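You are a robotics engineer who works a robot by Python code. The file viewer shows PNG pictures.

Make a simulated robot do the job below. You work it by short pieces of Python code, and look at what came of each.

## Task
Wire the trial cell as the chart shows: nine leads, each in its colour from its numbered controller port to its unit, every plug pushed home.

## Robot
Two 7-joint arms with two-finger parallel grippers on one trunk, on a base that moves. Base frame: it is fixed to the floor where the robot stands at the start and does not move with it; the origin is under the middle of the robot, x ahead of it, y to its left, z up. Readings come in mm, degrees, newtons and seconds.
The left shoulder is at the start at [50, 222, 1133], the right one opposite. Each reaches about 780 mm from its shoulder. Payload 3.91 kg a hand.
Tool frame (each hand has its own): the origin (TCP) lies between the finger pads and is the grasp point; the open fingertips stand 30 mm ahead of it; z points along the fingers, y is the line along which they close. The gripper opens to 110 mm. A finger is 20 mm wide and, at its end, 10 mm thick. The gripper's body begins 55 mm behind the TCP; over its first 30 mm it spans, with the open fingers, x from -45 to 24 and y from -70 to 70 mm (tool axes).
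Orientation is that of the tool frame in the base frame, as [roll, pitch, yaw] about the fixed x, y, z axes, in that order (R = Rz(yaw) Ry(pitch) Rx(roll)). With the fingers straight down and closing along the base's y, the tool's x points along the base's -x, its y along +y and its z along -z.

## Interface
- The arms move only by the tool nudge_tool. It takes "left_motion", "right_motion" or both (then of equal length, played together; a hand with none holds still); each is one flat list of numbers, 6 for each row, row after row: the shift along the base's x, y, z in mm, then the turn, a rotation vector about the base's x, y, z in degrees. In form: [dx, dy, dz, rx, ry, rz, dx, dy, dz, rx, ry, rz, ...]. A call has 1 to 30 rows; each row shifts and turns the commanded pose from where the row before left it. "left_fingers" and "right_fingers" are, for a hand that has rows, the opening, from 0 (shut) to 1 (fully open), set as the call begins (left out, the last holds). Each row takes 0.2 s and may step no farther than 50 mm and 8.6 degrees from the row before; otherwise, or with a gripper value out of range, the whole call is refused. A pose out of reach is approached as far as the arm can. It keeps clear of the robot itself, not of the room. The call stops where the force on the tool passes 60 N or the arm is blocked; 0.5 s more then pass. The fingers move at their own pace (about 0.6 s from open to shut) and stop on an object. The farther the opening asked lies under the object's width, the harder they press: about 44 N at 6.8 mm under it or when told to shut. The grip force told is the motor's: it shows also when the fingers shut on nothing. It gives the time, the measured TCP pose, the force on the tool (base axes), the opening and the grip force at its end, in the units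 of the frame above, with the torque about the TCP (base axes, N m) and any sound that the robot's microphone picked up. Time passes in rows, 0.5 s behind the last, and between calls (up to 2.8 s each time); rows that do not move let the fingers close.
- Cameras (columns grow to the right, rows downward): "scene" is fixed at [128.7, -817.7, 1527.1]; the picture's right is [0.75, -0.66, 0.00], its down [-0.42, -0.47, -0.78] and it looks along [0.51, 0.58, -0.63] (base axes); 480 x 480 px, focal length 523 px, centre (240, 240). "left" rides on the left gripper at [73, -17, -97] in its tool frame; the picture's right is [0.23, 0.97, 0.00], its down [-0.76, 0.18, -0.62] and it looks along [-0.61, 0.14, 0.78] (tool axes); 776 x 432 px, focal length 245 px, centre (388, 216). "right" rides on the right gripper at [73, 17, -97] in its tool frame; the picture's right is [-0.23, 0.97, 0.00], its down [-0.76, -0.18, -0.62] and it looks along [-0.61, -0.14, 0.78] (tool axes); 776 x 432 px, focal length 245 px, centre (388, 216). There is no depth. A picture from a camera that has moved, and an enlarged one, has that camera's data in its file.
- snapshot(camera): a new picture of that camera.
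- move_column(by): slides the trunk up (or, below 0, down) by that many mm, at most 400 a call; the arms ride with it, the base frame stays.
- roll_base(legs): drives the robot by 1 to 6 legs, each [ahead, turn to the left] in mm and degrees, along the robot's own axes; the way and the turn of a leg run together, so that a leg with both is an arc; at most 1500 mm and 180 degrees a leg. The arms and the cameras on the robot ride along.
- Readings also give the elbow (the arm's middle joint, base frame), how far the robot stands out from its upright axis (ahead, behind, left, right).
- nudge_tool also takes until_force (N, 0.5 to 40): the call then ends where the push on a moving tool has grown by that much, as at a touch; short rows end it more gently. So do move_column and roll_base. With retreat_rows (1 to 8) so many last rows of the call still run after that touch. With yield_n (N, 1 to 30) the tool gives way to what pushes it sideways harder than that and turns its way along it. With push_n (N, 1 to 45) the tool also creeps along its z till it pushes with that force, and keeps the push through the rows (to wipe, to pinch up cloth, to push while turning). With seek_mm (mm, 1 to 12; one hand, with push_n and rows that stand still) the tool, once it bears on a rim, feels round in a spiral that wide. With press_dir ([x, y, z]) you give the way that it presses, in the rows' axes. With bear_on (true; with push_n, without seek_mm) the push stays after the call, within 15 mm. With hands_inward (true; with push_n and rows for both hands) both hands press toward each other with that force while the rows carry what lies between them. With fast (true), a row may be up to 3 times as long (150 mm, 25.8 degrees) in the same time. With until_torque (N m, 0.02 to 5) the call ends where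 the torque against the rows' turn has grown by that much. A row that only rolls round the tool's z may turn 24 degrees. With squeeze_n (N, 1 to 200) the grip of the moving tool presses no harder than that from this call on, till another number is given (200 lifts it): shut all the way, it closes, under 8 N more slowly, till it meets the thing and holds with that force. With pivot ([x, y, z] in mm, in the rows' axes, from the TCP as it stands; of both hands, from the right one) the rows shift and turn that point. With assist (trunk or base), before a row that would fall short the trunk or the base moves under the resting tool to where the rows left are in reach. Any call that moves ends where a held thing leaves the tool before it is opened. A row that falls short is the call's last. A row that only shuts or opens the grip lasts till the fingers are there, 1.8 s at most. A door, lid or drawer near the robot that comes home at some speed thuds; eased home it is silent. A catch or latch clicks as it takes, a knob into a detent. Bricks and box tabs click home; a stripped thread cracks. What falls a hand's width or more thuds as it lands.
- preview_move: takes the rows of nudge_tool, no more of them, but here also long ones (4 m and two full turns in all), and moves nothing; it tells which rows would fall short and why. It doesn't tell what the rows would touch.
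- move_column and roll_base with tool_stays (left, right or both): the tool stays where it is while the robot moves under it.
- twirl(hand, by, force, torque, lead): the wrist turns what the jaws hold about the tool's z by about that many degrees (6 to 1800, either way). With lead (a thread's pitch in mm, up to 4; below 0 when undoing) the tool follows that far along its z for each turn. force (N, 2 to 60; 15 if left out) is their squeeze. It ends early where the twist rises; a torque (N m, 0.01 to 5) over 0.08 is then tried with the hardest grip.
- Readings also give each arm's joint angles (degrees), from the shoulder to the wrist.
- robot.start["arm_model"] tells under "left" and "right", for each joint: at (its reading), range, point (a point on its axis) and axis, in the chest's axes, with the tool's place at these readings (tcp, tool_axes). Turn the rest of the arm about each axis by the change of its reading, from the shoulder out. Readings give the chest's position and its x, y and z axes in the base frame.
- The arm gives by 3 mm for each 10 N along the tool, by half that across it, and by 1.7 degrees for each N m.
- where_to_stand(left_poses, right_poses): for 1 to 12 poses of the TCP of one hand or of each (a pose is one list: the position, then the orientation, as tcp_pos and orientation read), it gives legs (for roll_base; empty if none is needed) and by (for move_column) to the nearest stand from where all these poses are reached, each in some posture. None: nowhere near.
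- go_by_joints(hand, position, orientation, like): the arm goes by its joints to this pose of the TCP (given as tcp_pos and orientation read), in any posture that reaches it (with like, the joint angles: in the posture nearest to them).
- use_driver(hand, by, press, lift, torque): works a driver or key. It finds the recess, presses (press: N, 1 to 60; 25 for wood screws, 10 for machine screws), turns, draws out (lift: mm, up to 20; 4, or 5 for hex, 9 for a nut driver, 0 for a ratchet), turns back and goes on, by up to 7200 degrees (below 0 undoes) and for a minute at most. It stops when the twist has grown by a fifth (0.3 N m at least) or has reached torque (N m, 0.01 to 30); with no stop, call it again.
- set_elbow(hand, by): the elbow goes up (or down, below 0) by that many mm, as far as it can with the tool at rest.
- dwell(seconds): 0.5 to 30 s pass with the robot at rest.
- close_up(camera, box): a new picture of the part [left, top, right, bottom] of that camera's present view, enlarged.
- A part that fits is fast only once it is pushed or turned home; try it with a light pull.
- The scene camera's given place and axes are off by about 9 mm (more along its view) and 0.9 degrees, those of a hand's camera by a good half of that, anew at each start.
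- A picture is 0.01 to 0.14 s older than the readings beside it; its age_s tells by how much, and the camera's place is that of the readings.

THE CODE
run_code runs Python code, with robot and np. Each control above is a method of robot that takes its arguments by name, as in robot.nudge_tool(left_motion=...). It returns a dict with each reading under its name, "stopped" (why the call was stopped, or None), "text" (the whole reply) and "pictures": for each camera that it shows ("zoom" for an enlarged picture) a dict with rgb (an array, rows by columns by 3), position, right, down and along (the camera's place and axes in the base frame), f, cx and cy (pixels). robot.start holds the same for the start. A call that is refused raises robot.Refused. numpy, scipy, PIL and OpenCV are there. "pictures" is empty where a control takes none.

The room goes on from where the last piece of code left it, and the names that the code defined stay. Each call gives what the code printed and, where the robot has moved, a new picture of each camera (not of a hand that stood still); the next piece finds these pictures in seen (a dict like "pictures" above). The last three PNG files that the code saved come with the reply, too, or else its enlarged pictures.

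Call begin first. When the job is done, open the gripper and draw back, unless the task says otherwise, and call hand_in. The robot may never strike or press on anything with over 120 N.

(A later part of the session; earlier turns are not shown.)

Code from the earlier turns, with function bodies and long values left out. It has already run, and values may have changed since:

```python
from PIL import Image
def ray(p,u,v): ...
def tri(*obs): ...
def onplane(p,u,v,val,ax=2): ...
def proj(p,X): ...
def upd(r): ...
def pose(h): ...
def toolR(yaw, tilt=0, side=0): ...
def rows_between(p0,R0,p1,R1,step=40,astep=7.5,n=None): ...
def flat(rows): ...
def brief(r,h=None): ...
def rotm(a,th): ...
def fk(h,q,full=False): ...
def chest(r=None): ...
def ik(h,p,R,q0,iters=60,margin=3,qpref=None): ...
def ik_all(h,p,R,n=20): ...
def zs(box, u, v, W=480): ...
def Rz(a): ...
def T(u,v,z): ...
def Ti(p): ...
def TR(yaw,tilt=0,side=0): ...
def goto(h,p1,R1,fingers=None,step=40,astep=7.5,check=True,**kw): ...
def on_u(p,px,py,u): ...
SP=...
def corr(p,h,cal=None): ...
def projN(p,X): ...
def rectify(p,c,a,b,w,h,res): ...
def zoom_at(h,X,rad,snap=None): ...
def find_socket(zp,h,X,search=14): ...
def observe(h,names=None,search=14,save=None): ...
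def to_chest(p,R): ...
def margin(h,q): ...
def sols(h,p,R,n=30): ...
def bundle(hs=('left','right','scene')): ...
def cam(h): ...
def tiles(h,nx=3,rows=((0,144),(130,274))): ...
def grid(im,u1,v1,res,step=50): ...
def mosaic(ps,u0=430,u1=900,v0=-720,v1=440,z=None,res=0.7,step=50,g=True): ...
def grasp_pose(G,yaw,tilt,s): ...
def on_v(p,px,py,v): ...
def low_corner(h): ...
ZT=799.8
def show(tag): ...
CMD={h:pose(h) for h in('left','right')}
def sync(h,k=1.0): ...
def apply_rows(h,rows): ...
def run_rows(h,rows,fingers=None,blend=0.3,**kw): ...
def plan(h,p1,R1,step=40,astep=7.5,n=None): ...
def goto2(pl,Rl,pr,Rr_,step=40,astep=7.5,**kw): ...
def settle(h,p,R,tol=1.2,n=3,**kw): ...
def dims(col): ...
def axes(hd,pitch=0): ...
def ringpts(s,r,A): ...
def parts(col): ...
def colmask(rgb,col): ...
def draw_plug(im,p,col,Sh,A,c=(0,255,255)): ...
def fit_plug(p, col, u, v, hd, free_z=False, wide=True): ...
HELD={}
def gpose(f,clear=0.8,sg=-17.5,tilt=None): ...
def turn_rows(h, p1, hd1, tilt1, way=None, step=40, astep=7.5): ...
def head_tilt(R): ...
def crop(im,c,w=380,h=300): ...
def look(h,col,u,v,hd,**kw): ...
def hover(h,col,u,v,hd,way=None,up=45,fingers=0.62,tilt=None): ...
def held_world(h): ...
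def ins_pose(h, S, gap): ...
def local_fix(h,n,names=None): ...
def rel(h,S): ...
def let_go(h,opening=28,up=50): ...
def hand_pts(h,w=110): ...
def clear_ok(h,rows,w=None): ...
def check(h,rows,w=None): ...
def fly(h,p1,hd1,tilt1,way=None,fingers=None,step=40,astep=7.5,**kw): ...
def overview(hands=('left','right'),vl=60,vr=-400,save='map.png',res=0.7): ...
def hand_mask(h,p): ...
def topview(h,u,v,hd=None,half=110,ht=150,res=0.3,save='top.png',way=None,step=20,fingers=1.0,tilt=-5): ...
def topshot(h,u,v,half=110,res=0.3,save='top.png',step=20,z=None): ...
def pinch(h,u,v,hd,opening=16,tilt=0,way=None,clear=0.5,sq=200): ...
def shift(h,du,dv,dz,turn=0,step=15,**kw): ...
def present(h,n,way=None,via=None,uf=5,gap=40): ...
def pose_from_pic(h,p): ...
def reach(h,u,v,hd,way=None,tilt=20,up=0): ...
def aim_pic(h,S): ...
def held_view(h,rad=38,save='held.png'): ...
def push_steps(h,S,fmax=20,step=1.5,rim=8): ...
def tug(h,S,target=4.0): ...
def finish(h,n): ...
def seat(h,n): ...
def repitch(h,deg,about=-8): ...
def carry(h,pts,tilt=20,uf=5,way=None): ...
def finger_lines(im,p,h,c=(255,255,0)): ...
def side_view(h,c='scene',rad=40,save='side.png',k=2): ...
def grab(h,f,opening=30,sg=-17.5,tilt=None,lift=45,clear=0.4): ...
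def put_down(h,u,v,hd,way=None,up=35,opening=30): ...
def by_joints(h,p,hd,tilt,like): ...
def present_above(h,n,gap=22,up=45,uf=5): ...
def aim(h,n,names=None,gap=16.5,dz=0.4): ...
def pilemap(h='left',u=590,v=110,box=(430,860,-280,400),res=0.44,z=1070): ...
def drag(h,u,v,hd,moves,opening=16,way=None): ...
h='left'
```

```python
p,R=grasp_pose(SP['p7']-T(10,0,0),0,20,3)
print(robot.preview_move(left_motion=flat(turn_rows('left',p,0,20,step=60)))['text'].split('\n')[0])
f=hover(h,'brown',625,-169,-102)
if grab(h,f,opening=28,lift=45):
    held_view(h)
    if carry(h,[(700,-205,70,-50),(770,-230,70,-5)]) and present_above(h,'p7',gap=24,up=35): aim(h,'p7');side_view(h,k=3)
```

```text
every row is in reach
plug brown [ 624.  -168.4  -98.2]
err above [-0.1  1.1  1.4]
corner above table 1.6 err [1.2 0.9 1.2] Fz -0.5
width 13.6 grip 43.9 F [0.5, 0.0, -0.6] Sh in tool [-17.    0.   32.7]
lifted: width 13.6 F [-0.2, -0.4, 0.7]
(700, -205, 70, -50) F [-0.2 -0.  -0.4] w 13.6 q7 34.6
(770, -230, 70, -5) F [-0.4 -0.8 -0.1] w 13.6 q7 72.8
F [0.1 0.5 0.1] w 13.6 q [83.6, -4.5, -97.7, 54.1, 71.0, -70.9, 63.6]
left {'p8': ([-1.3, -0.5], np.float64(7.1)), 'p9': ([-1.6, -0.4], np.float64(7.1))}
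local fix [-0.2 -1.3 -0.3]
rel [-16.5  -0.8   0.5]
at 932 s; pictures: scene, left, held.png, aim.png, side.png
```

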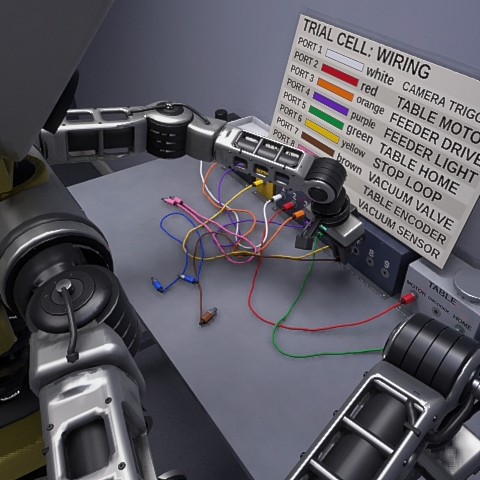

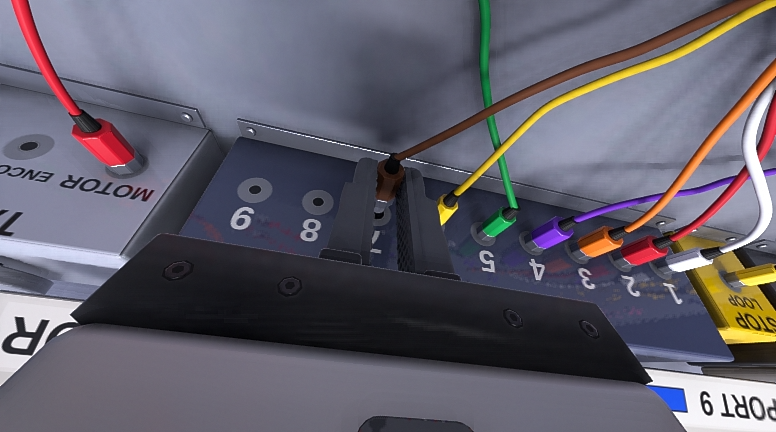

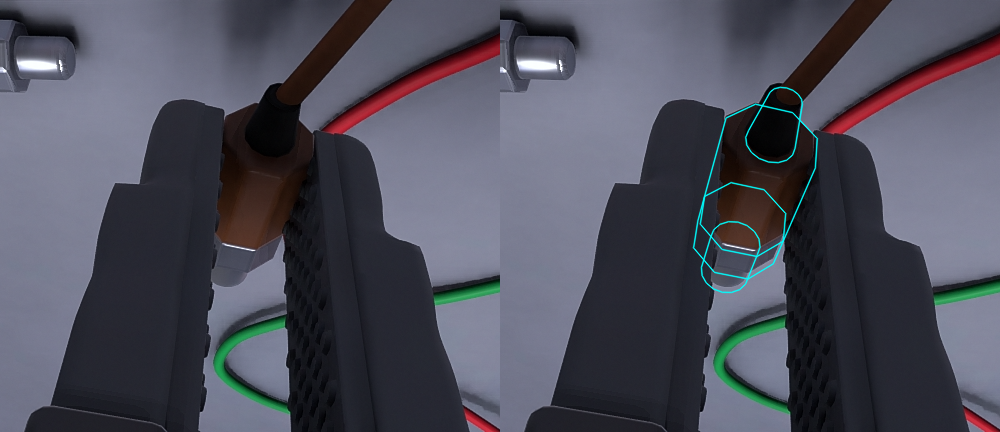

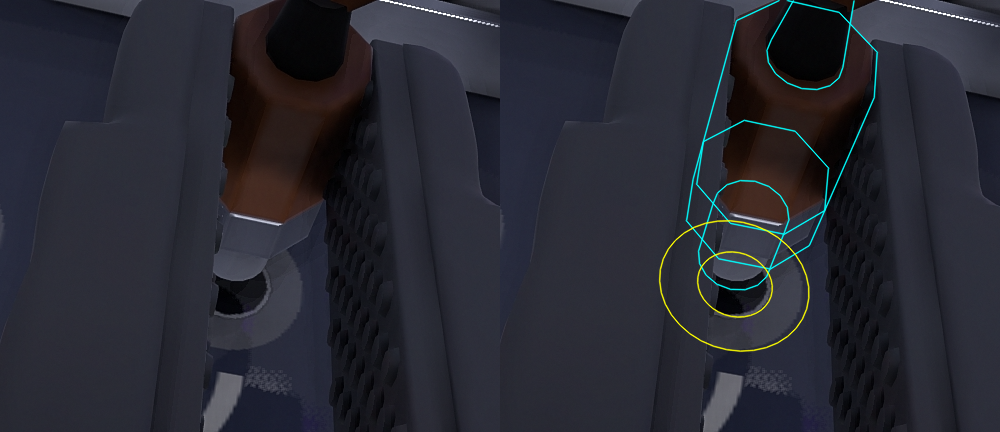

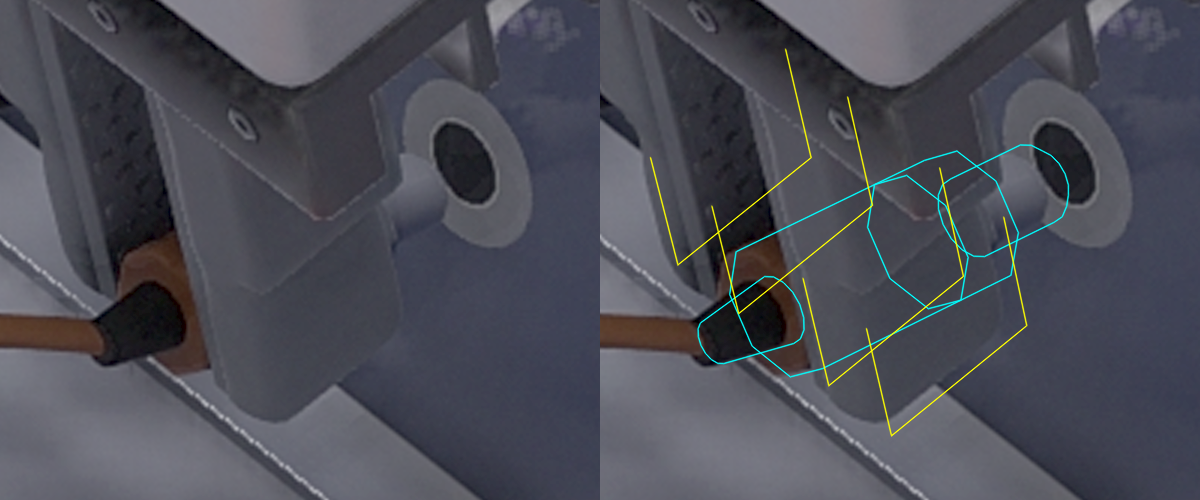

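```python
shift(h,0,0.4,0,blend=0)
ok=seat(h,'p7')
if ok: shift(h,-60,0,30);ps=pilemap(v=-60,box=(440,860,-380,280))
```

```text
0 [-16.5  -0.7  -0.1] F [-0.   0.6  0. ] tilt 19.9
  1 [-13.    0.6   1. ] F [-0.7 -0.2 -0.2] tilt 19.8
  2 [-12.3  -1.1   0.5] F [ 0.   0.6 -0.4] tilt 19.8
  3 [-11.2   0.5  -1.6] F [-0.   0.3 -0.4] tilt 19.9
  4 [-9.5  0.9 -1.1] F [-0.5  0.4 -0.4] tilt 19.8
  5 [-8.5  0.   0.2] F [-1.6  0.2 -0.1] tilt 19.8
  6 [-8.  -0.1  0.2] F [-1.8  1.2 -0.6] tilt 19.8
  7 [-5.4  0.9  0.5] F [-3.8  0.9 -1.3] tilt 19.7
  8 [-4.6 -0.3 -1.2] F [-3.9  0.7 -0.3] tilt 19.7
  9 [-4.1 -0.7 -0.4] F [-6.2  0.7  0.1] tilt 19.6
  10 [-3.7  1.   0.7] F [-8.   0.7  0.6] tilt 19.3
  11 [-2.5  0.4  0.2] F [-10.3   1.6  -0.5] tilt 19.0
  12 [-1.6  0.3 -0.3] F [-10.4   1.9  -1. ] tilt 19.2
  >> ['heard: snap']
  13 [-0.   0.2 -0.7] F [-9.1  2.  -1.2] tilt 19.2
  tug [-0.   0.2 -0.7] [-0.   0.3 -0.9] F [ 4.2 -4.4 -2.6] True
{'motor': 'red', 'light': 'purple', 'p4': 'purple', 'p2': 'red', 'cam': 'white', 'p1': 'white', 'drive': 'orange', 'p3': 'orange', 'p5': 'green', 'home': 'green', 'stop': 'yellow', 'p6': 'yellow', 'p7': 'brown'}
at 953 s; pictures: scene, left, seat.png, map.png
```

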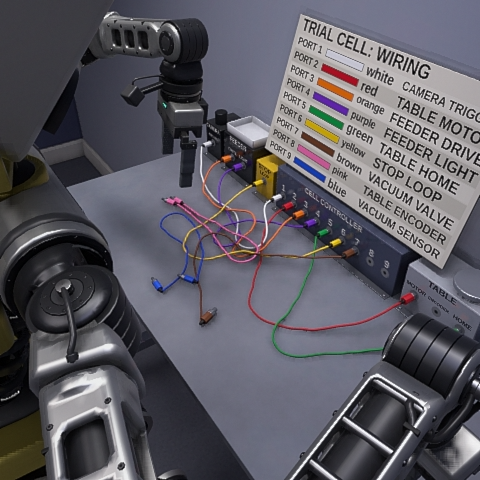

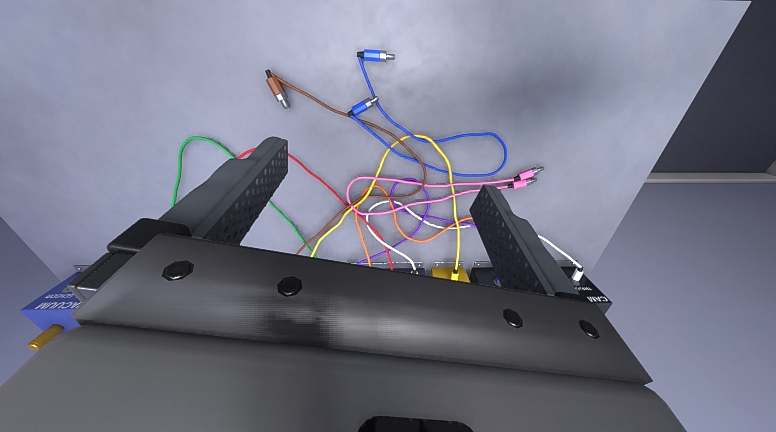

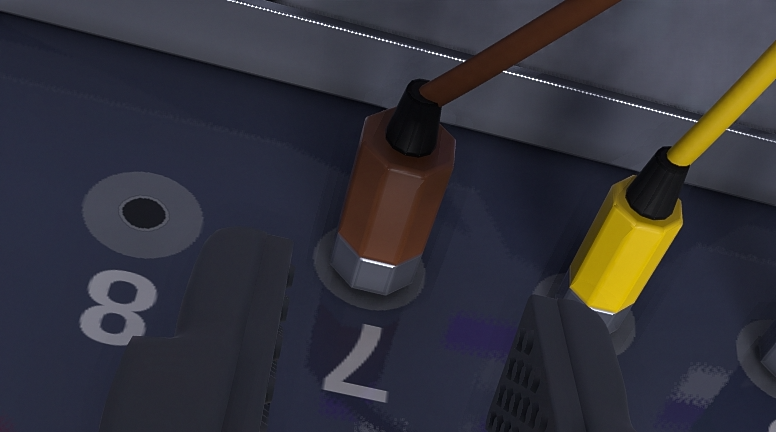

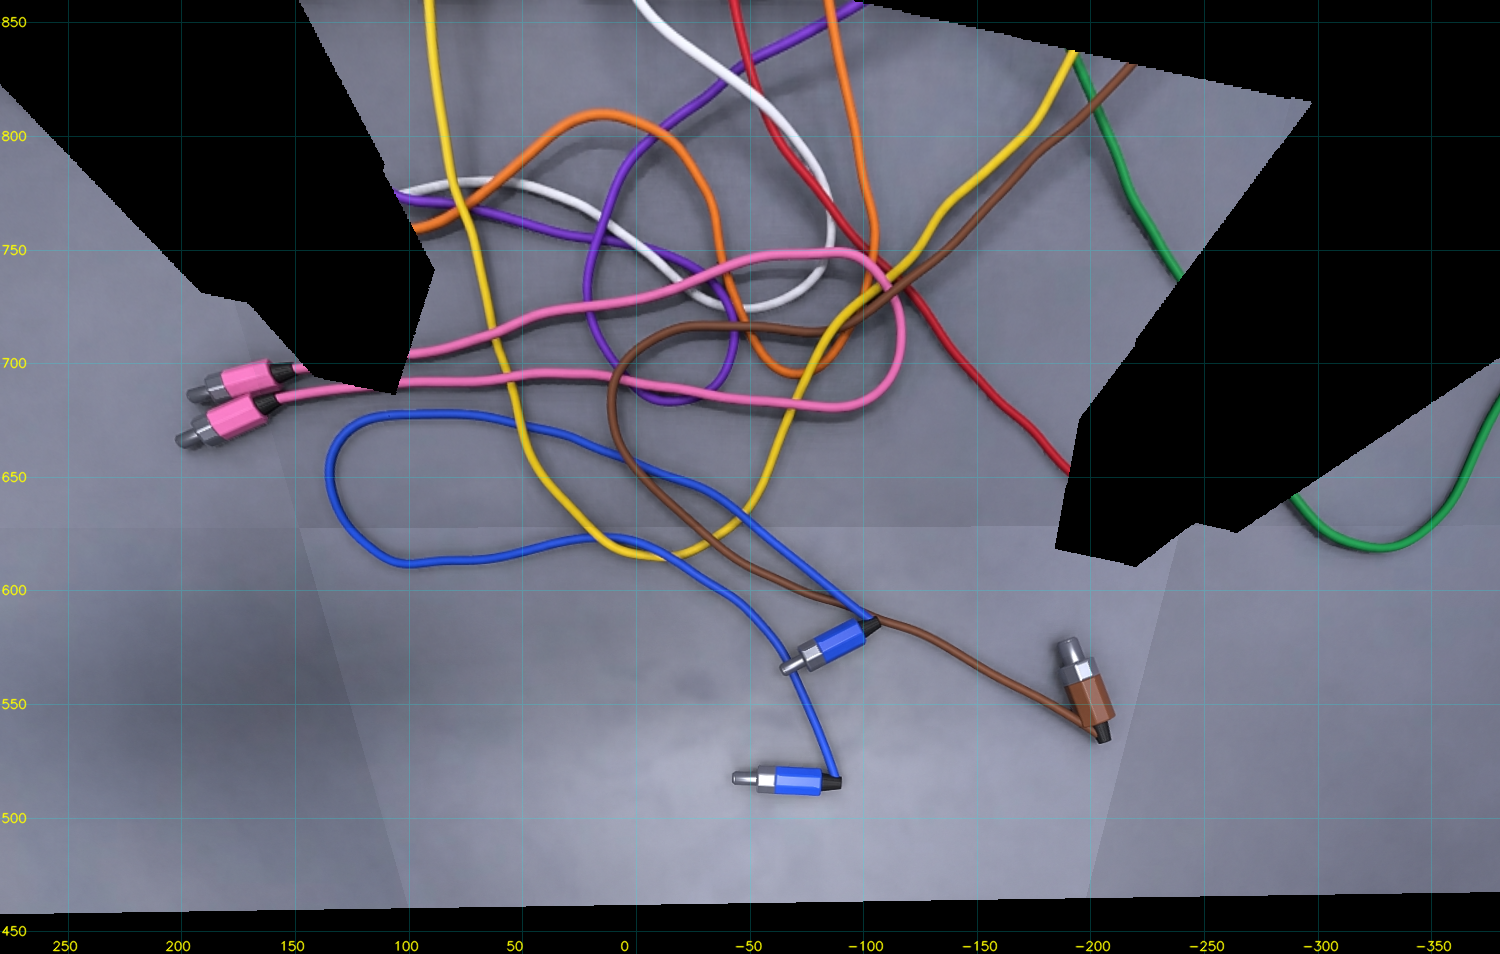

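```python
def crude(h,f,flip=False,way=None,opening=24,clear=4.3,sg=-14,lift=40):
    hd=f['x'][2]+(180 if flip else 0);G=f['Sh']+f['A'][:,0]*sg
    p,R=grasp_pose(G,hd,0,G[2]-ZT-clear)
    fly(h,p+[0,0,25],hd,0,way=way,fingers=opening/110);settle(h,p+[0,0,25],R,tol=1.5,n=2)
    r=run_rows(h,plan(h,p,R,step=4),until_force=2.5)
    d=low_corner(h)-ZT;print('corner above table',round(d,1))
    if d>7.5: print('too high');return None
    r=run_rows(h,[[0]*6]*2,fingers=0,squeeze_n=10,blend=0);r=run_rows(h,[[0]*6]*2,fingers=0,squeeze_n=25,blend=0)
    pt,Rt=pose(h);Sh=Rt.T@(f['Sh']-pt);Sh[1]=0;HELD[h]=dict(col=f['col'],Sh=Sh,A=Rt.T@f['A'],flip=flip)
    print('width',r[h+'_gripper_width'],'grip',r[h+'_finger_force'])
    if lift: r=run_rows(h,[[0,0,lift/5,0,0,0]]*5,until_force=5);print('lifted: width',r[h+'_gripper_width'],'F',r[h+'_force'])
    return r
def lay(h,u,v,hd,way=None,up=35,opening=26):
    H=HELD[h];thd=hd+(180 if H.get('flip') else 0);R=TR(thd,0);w=dims(H['col'])[0]
    p=T(u,v,ZT+w/2)+axes(hd)[:,0]*17.75-R@H['Sh']
    r=fly(h,p+[0,0,up],thd,0,way=way,step=20,astep=6,until_force=5)
    print('F',Ti(r[h+'_force']),'w',r[h+'_gripper_width'])
    if r['stopped']: brief(r,h);return False
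    r=run_rows(h,plan(h,p+[0,0,4],R,step=8),until_force=3)
    if not r['stopped']: r=run_rows(h,[[0,0,-1,0,0,0]]*6,until_force=2.0)
    print('set down: corner',round(low_corner(h)-ZT,1))
    r=run_rows(h,[[0]*6]*3,fingers=opening/110,squeeze_n=200);r=run_rows(h,[[0,0,12,0,0,0]]*4);HELD.pop(h);return True
r=fly('left',T(620,230,1050),0,10)
h='right'
r=fly(h,T(590,-250,1000),-30,5)
p,R=grasp_pose(T(585,-95,ZT+65),-62,0,3);r=fly(h,p,-62,0,fingers=0.6);brief(r,h)
f=look(h,'blue',578,-88,118);Image.fromarray(f['im']).save('look.png')
```

```text
right p [569.3, -165.9, 889.3] o [-179.8, -0.1, 110.7] F [0.0, 0.9, -0.3] w 66.3 g 0.1 q [88.0, -1.0, -97.3, 96.2, 87.4, -83.1, 159.6]
plug blue [576.8 -85.4 116.2]
at 959 s; pictures: scene, right, left, look.png
```

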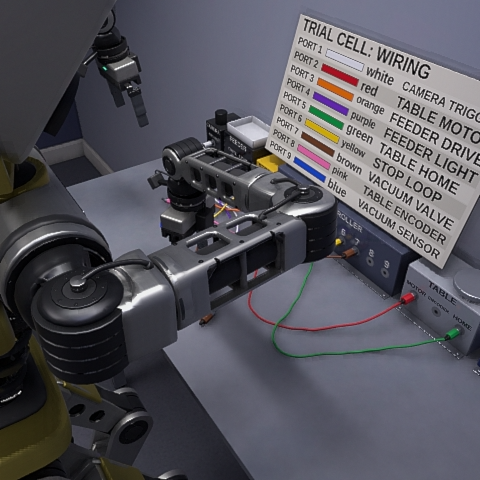

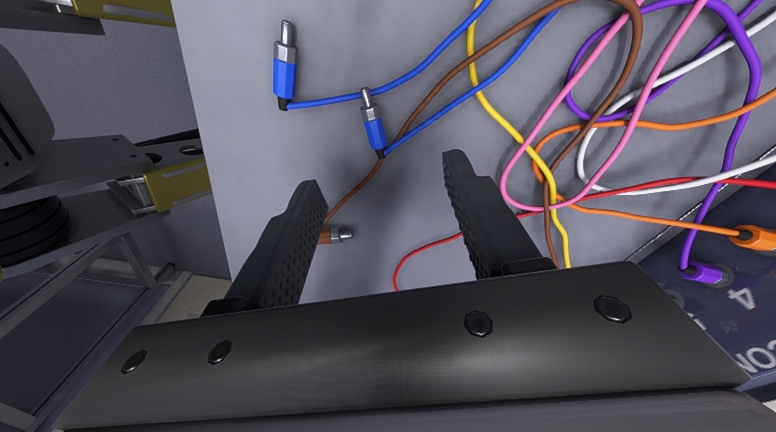

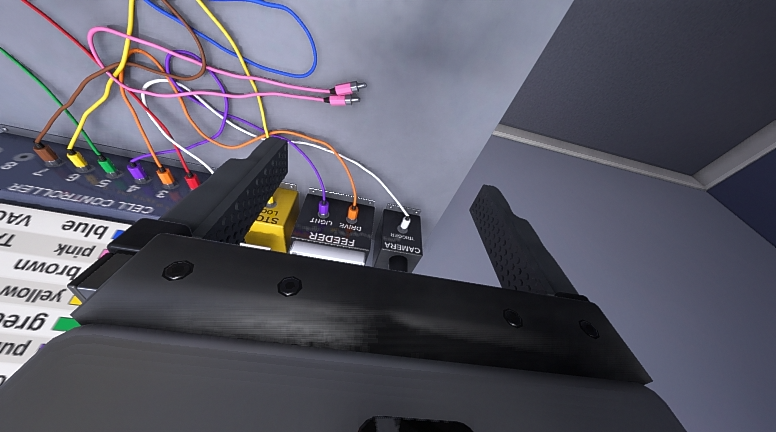

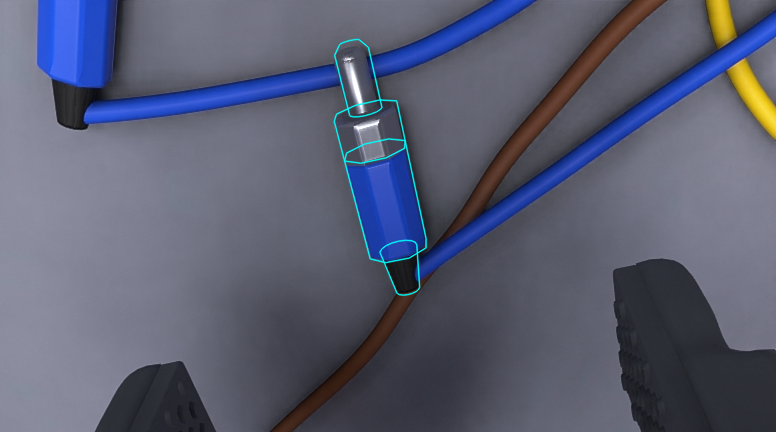

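```python
r=crude(h,f,flip=True,opening=20,sg=-11)
if r and 9<r[h+'_gripper_width']<13.5:
    p,R=CMD[h]
    r=fly(h,T(650,-170,ZT+30+70),40,0,way=+1,step=15,astep=6,until_force=4);brief(r,h)
    z=robot.close_up(camera='scene',box=[100,160,330,330])
```

```text
corner above table 4.6
width 11.0 grip 22.0
lifted: width 11.0 F [-0.8, -0.4, -0.1]
  right p [625.6, -249.6, 899.8] o [180.0, 0.0, -147.2] F [-0.1, 0.3, 0.7] w 11.0 g 22.2 q [90.6, 12.6, -98.6, 96.5, 89.6, -81.4, 43.9]
at 971 s; pictures: scene, right, 1552_zoom.png
```

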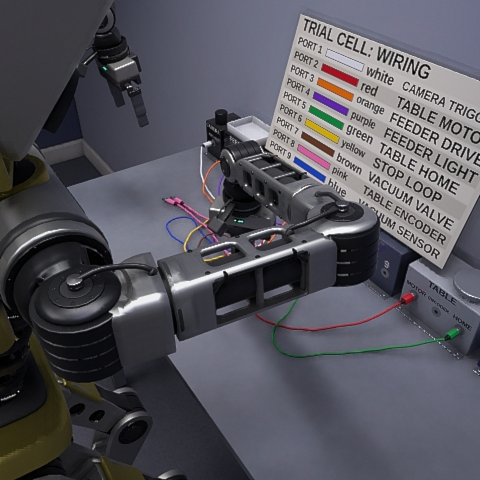

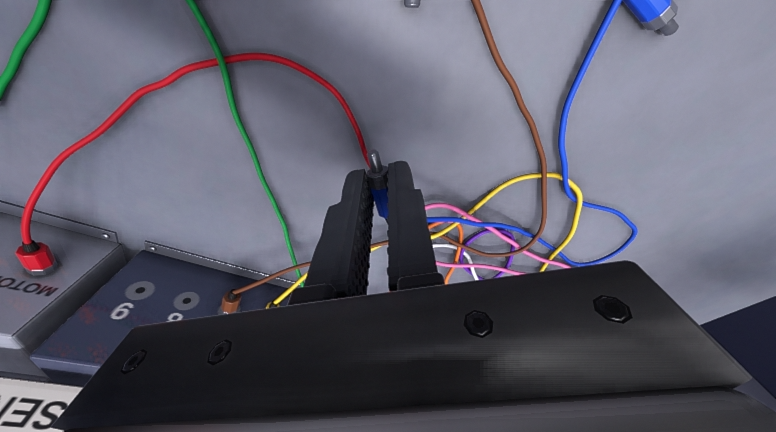

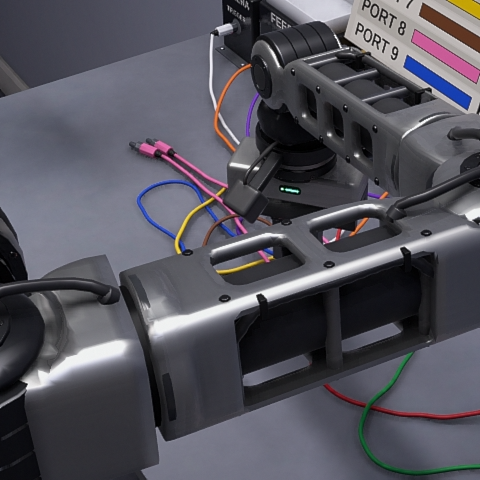

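```python
r=fly(h,T(755,-310,ZT+30+60),110,0,way=+1,step=15,astep=6,until_force=4);print(Ti(r[h+'_force']))
if not r['stopped']:
    lay(h,760,-292,-60)
    r=shift(h,-40,0,40)
    overview(vl=-40,vr=-440)
```

```text
[-0.7  1.2 -1.5]
F [0.3 0.6 0. ] w 11.0
STOP stopped in row 6 (right hand): the force on the tool changed by as much as was asked; the commanded pose now lies on the row's line, as far along as the tool got
set down: corner 6.6
at 994 s; pictures: scene, right, left, map.png
```

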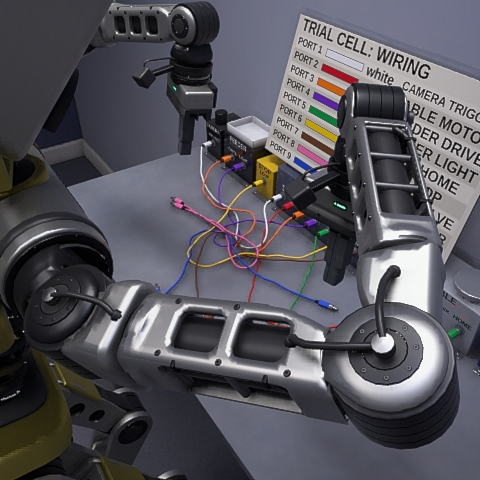

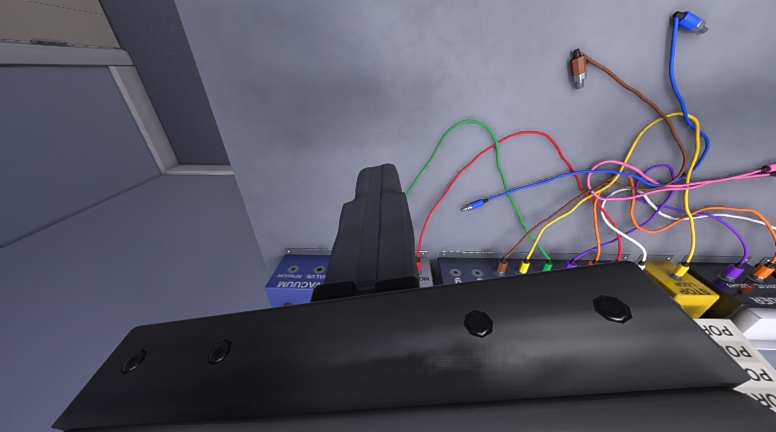

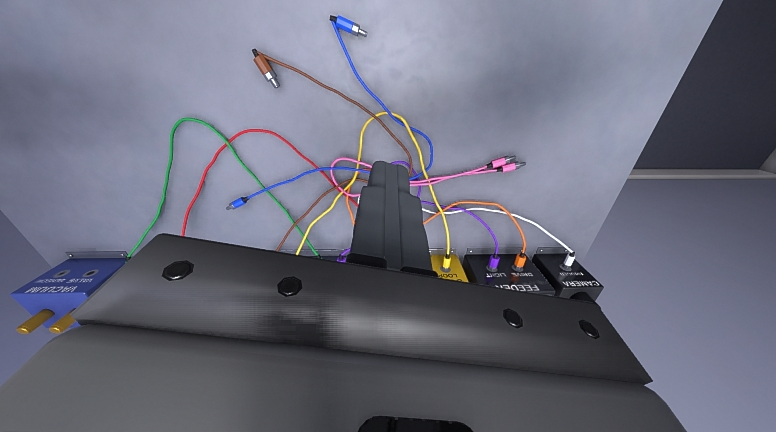

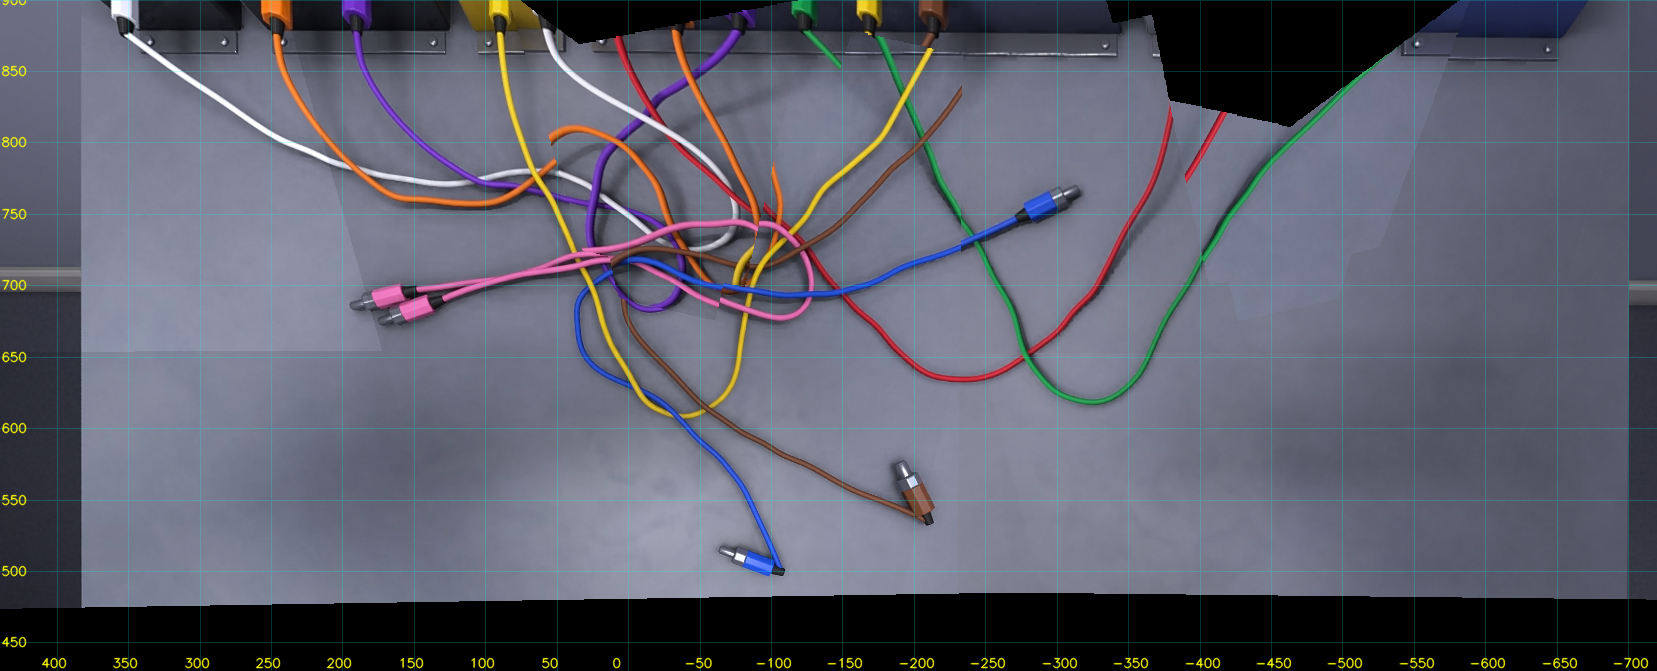

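```python
r=fly('left',T(620,200,1050),0,10)
h='right'
f=hover(h,'blue',755,-288,-65,tilt=17.5,fingers=0.55,up=50)
if grab(h,f,opening=26,lift=45):
    held_view(h)
    if present(h,'p9',gap=32): aim(h,'p9')
```

```text
plug blue [ 753.6 -288.7  -64.8]
err above [ 0.9 -1.7 -0.8]
STOP stopped in row 6 (right hand): the force on the tool changed by as much as was asked; the commanded pose now lies on the row's line, as far along as the tool got
corner above table 0.7 err [-0.3 -1.6  0.3] Fz 0.5
width 10.5 grip 39.6 F [-0.5, 0.3, 0.7] Sh in tool [-16.    0.   32.3]
lifted: width 10.5 F [0.2, 0.8, 0.4]
F [-0.2 -0.  -1. ] w 10.5 q [90.6, 26.3, -108.2, 79.0, 78.9, -62.5, 57.8]
right {'p8': ([0.1, -2.2], np.float64(7.1))}
local fix [-0.1  0.1 -2.1]
rel [-16.5  -0.5   0.9]
at 1014 s; pictures: scene, right, left, look.png, held.png, aim.png
```

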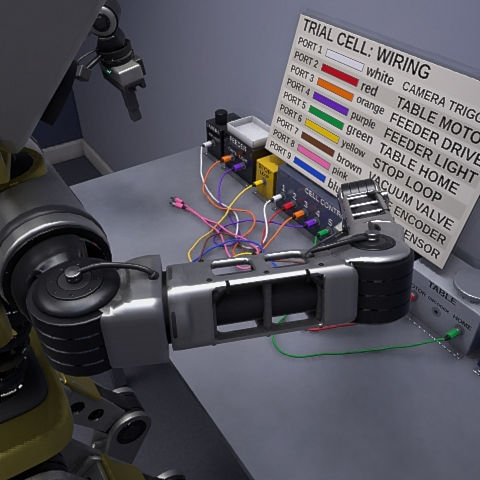

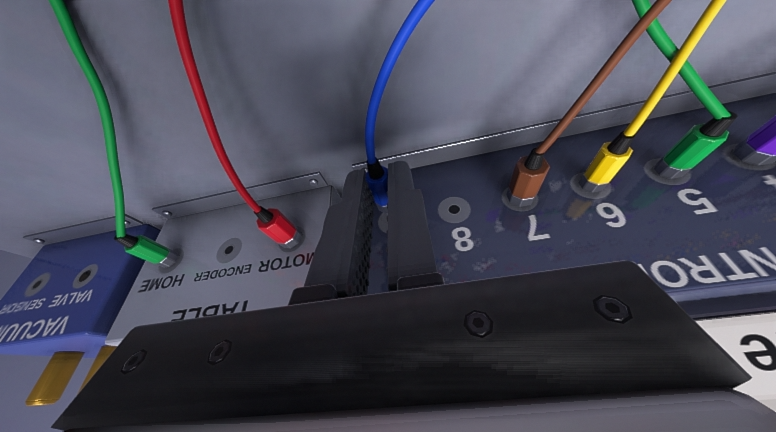

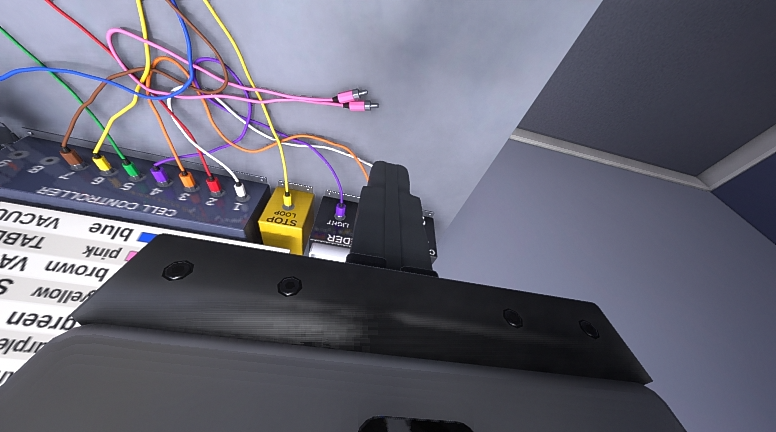

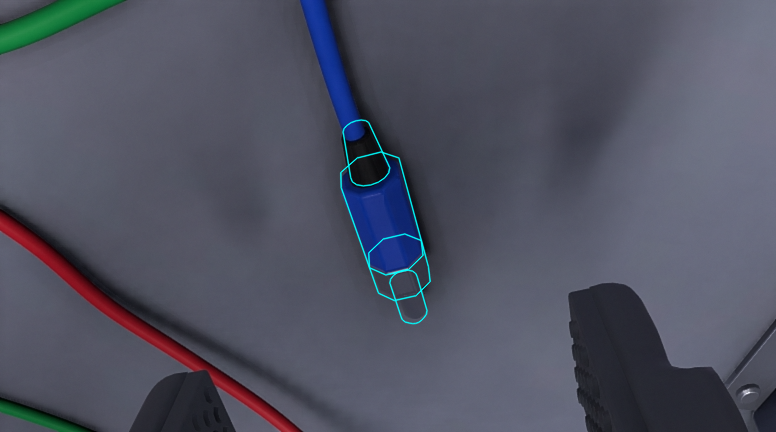

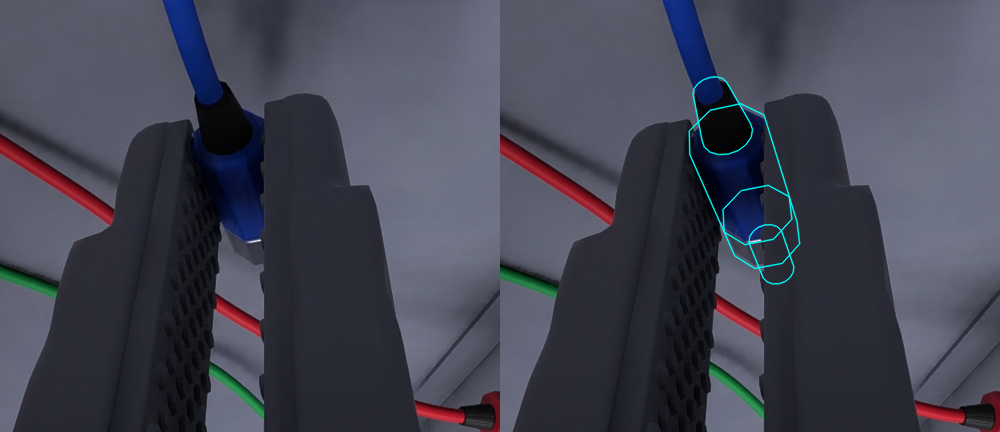

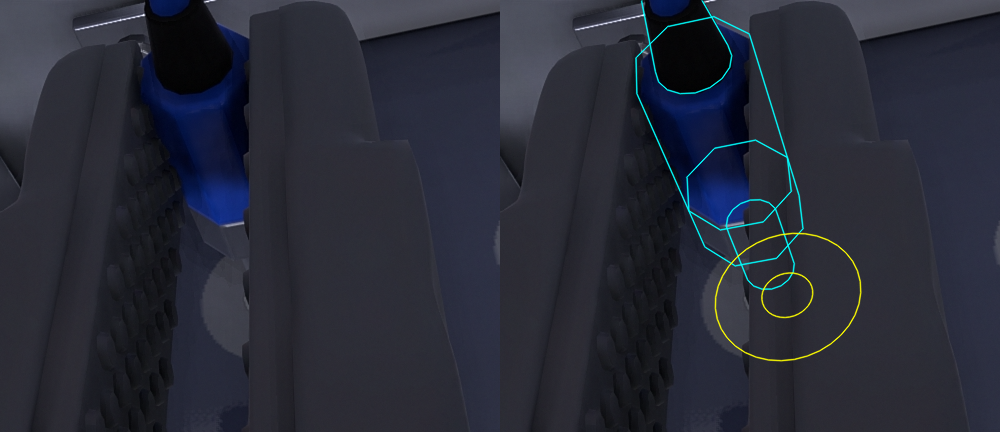

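```python
shift(h,0,-1.1,0,blend=0)
ok=seat(h,'p9')
if ok:
    shift(h,-60,0,30);r=fly('right',T(560,-560,1020),0,10)
    ps=pilemap('left',v=-30,box=(440,860,-350,310))
```

```text
0 [-15.8  -1.3  -0.1] F [-0.1  0.1 -0.3] tilt 17.9
  1 [-13.5  -0.9   0.2] F [-0.2 -0.   0.3] tilt 17.9
  2 [-12.   -0.6   1.2] F [-0.3 -0.3  0.1] tilt 17.9
  3 [-10.4  -0.7   0.1] F [-0.2  0.1  0.3] tilt 18.0
  4 [-9.9 -0.9 -0.2] F [0.1 0.3 0.1] tilt 18.0
  5 [-7.4 -1.5  0.1] F [-0.5 -0.6  0.2] tilt 17.9
  6 [-7.7 -0.8 -0.4] F [-1.7 -1.2  2.1] tilt 18.0
  7 [-7.1 -1.5  0.1] F [-2.8 -1.4  2.5] tilt 17.9
  8 [-4.7 -1.4  0.3] F [-3.5 -1.8  0.4] tilt 17.4
  9 [-5.1 -0.4 -0. ] F [-5.5 -1.2  1.1] tilt 17.3
  10 [-2.8 -0.3  1.2] F [-8.4 -1.9  1.5] tilt 17.3
  11 [-1.9 -1.   0.8] F [-10.6  -1.6   1.3] tilt 17.0
  12 [-1.6 -1.   0.7] F [-11.6  -1.9   2.1] tilt 16.9
  >> ['heard: snap']
  13 [ 1.8 -1.   0.3] F [-9.2 -2.4  2.7] tilt 17.2
  tug [ 1.8 -1.   0.3] [ 2.  -1.   0.3] F [ 4.2 -0.  -1.3] True
{'motor': 'red', 'light': 'purple', 'p4': 'purple', 'p2': 'red', 'cam': 'white', 'p1': 'white', 'drive': 'orange', 'p3': 'orange', 'p5': 'green', 'home': 'green', 'stop': 'yellow', 'p6': 'yellow', 'p7': 'brown', 'p9': 'blue'}
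at 1036 s; pictures: scene, right, left, seat.png, map.png
```

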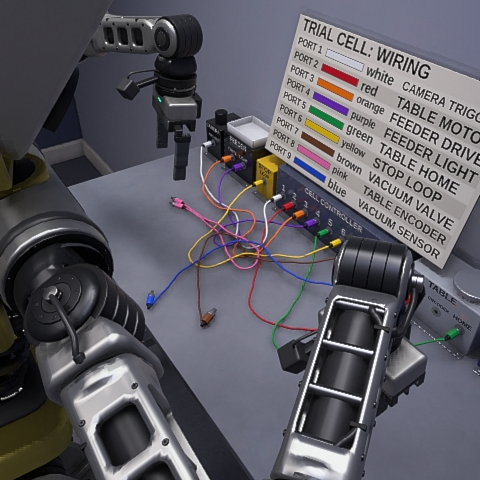

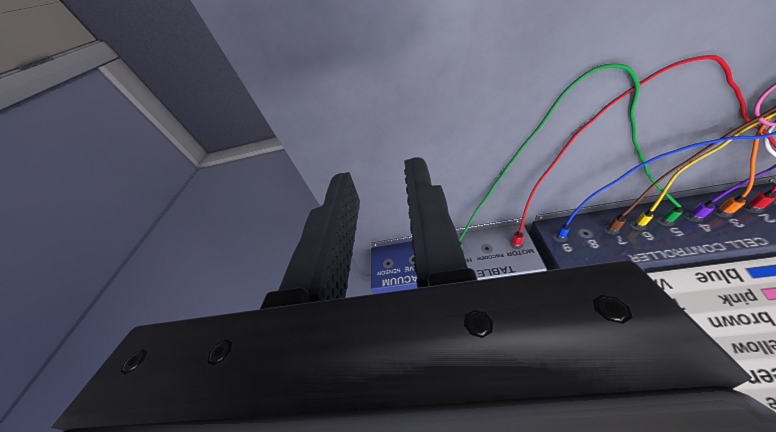

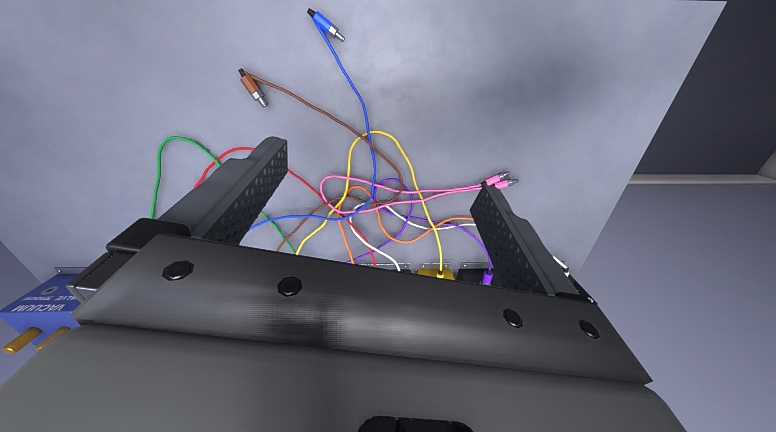

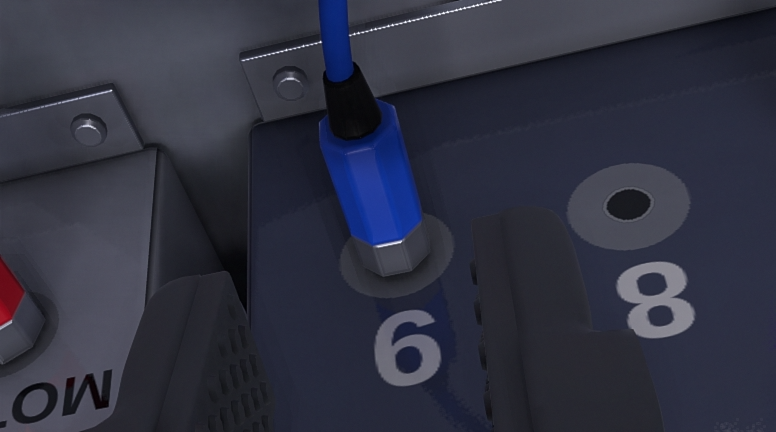

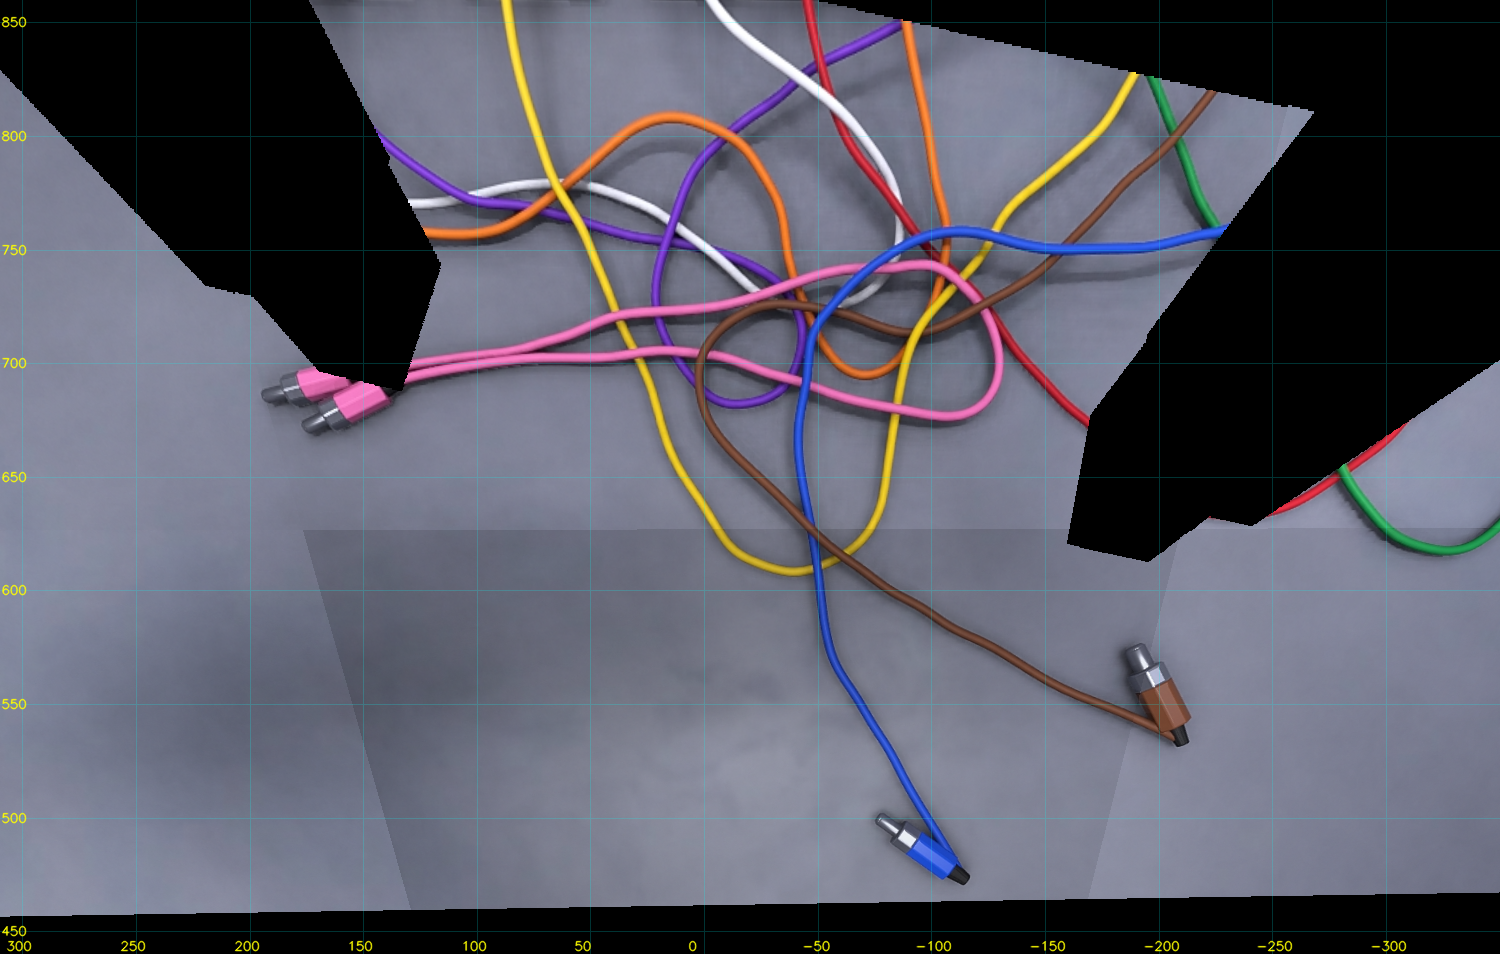

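```python
r=fly('left',T(620,230,1050),0,10)
h='right'
r=fly(h,T(560,-330,1000),100,0,way=+1,fingers=0.6)
p,R=grasp_pose(T(552,-203,ZT+65),207,0,3);r=fly(h,p,207,0,way=+1);brief(r,h)
f=look(h,'brown',550,-203,27);Image.fromarray(f['im']).save('look.png')
if abs(f['x'][2]-27)<20:
    r=crude(h,f,flip=True,opening=24,sg=-12)
    if r and 12<r[h+'_gripper_width']<17:
        lay(h,560,-335,-88,way=-1,up=30)
        r=shift(h,0,0,50)
        topshot(h,560,-250,half=130,res=0.35)
```

```text
right p [525.4, -269.3, 891.6] o [-180.0, -0.3, 19.6] F [0.4, -0.1, -0.5] w 66.1 g 0.1 q [93.5, 18.2, -105.1, 120.6, 85.5, -76.2, -104.4]
plug brown [ 553.6 -198.    28.1]
corner above table 5.9
width 13.8 grip 24.2
lifted: width 13.8 F [0.3, 0.7, 0.4]
F [0.  0.  0.7] w 13.8
STOP stopped in row 6 (right hand): the force on the tool changed by as much as was asked; the commanded pose now lies on the row's line, as far along as the tool got
set down: corner 4.4
at 1065 s; pictures: scene, right, left, look.png, top.png
```

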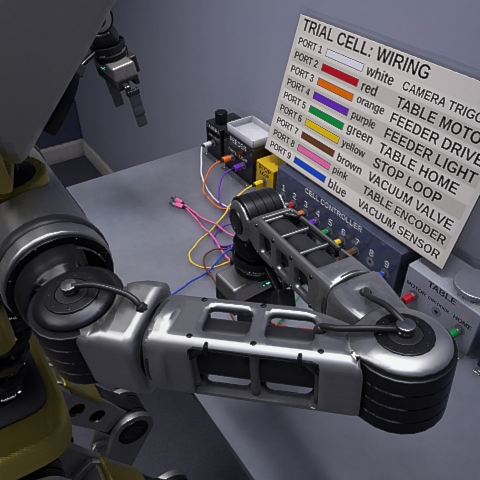

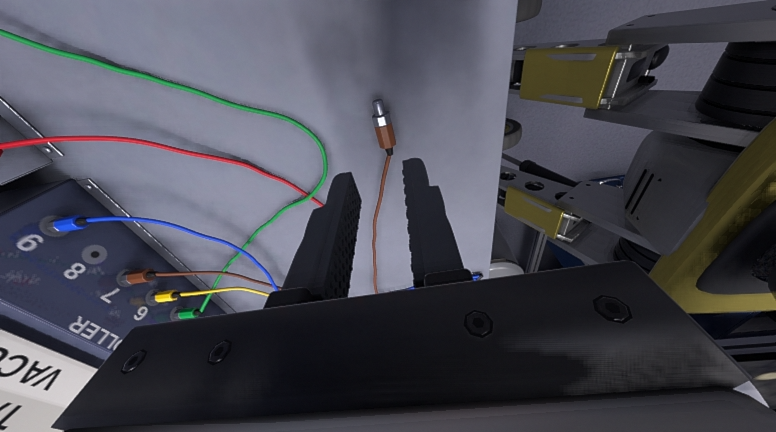

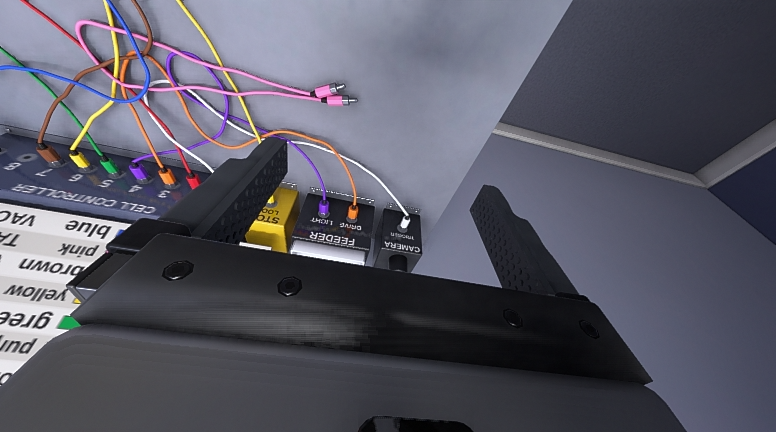

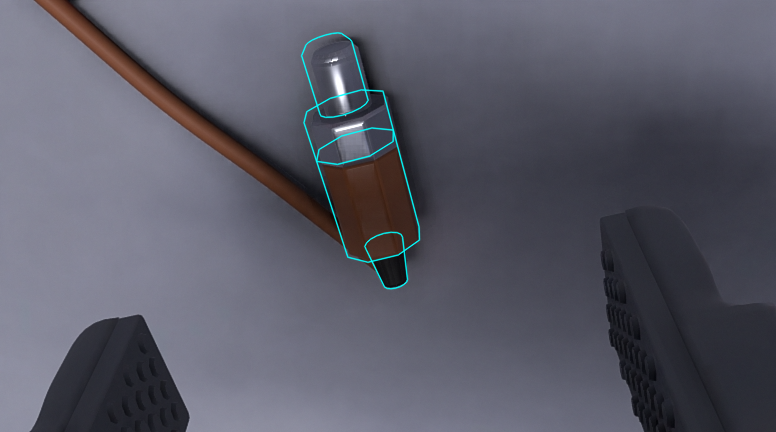

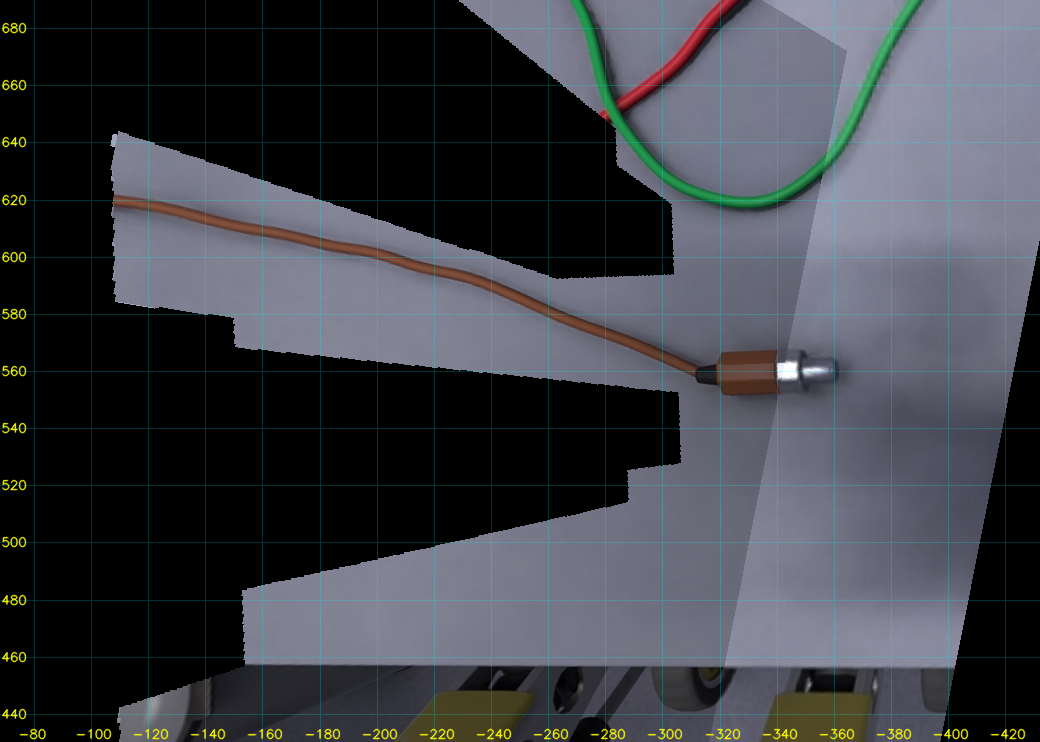

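```python
sc=corr(robot.snapshot(camera='scene')['pictures']['scene'],'scene')
r=fly(h,T(540,-200,960),190,0,way=+1,fingers=0.6)
p,R=grasp_pose(T(492,-108,ZT+65),232,0,3);r=fly(h,p,232,0,way=+1);brief(r,h)
f=look(h,'blue',487,-103,55);Image.fromarray(f['im']).save('look.png')
```

```text
right p [474.1, -168.6, 894.2] o [179.9, 0.3, 44.9] F [0.4, 0.4, 0.6] w 65.8 g 0.0 q [89.7, -2.8, -99.0, 113.8, 86.3, -82.0, -115.3]
plug blue [482.1 -97.3  43.9]
at 1070 s; pictures: scene, right, look.png
```

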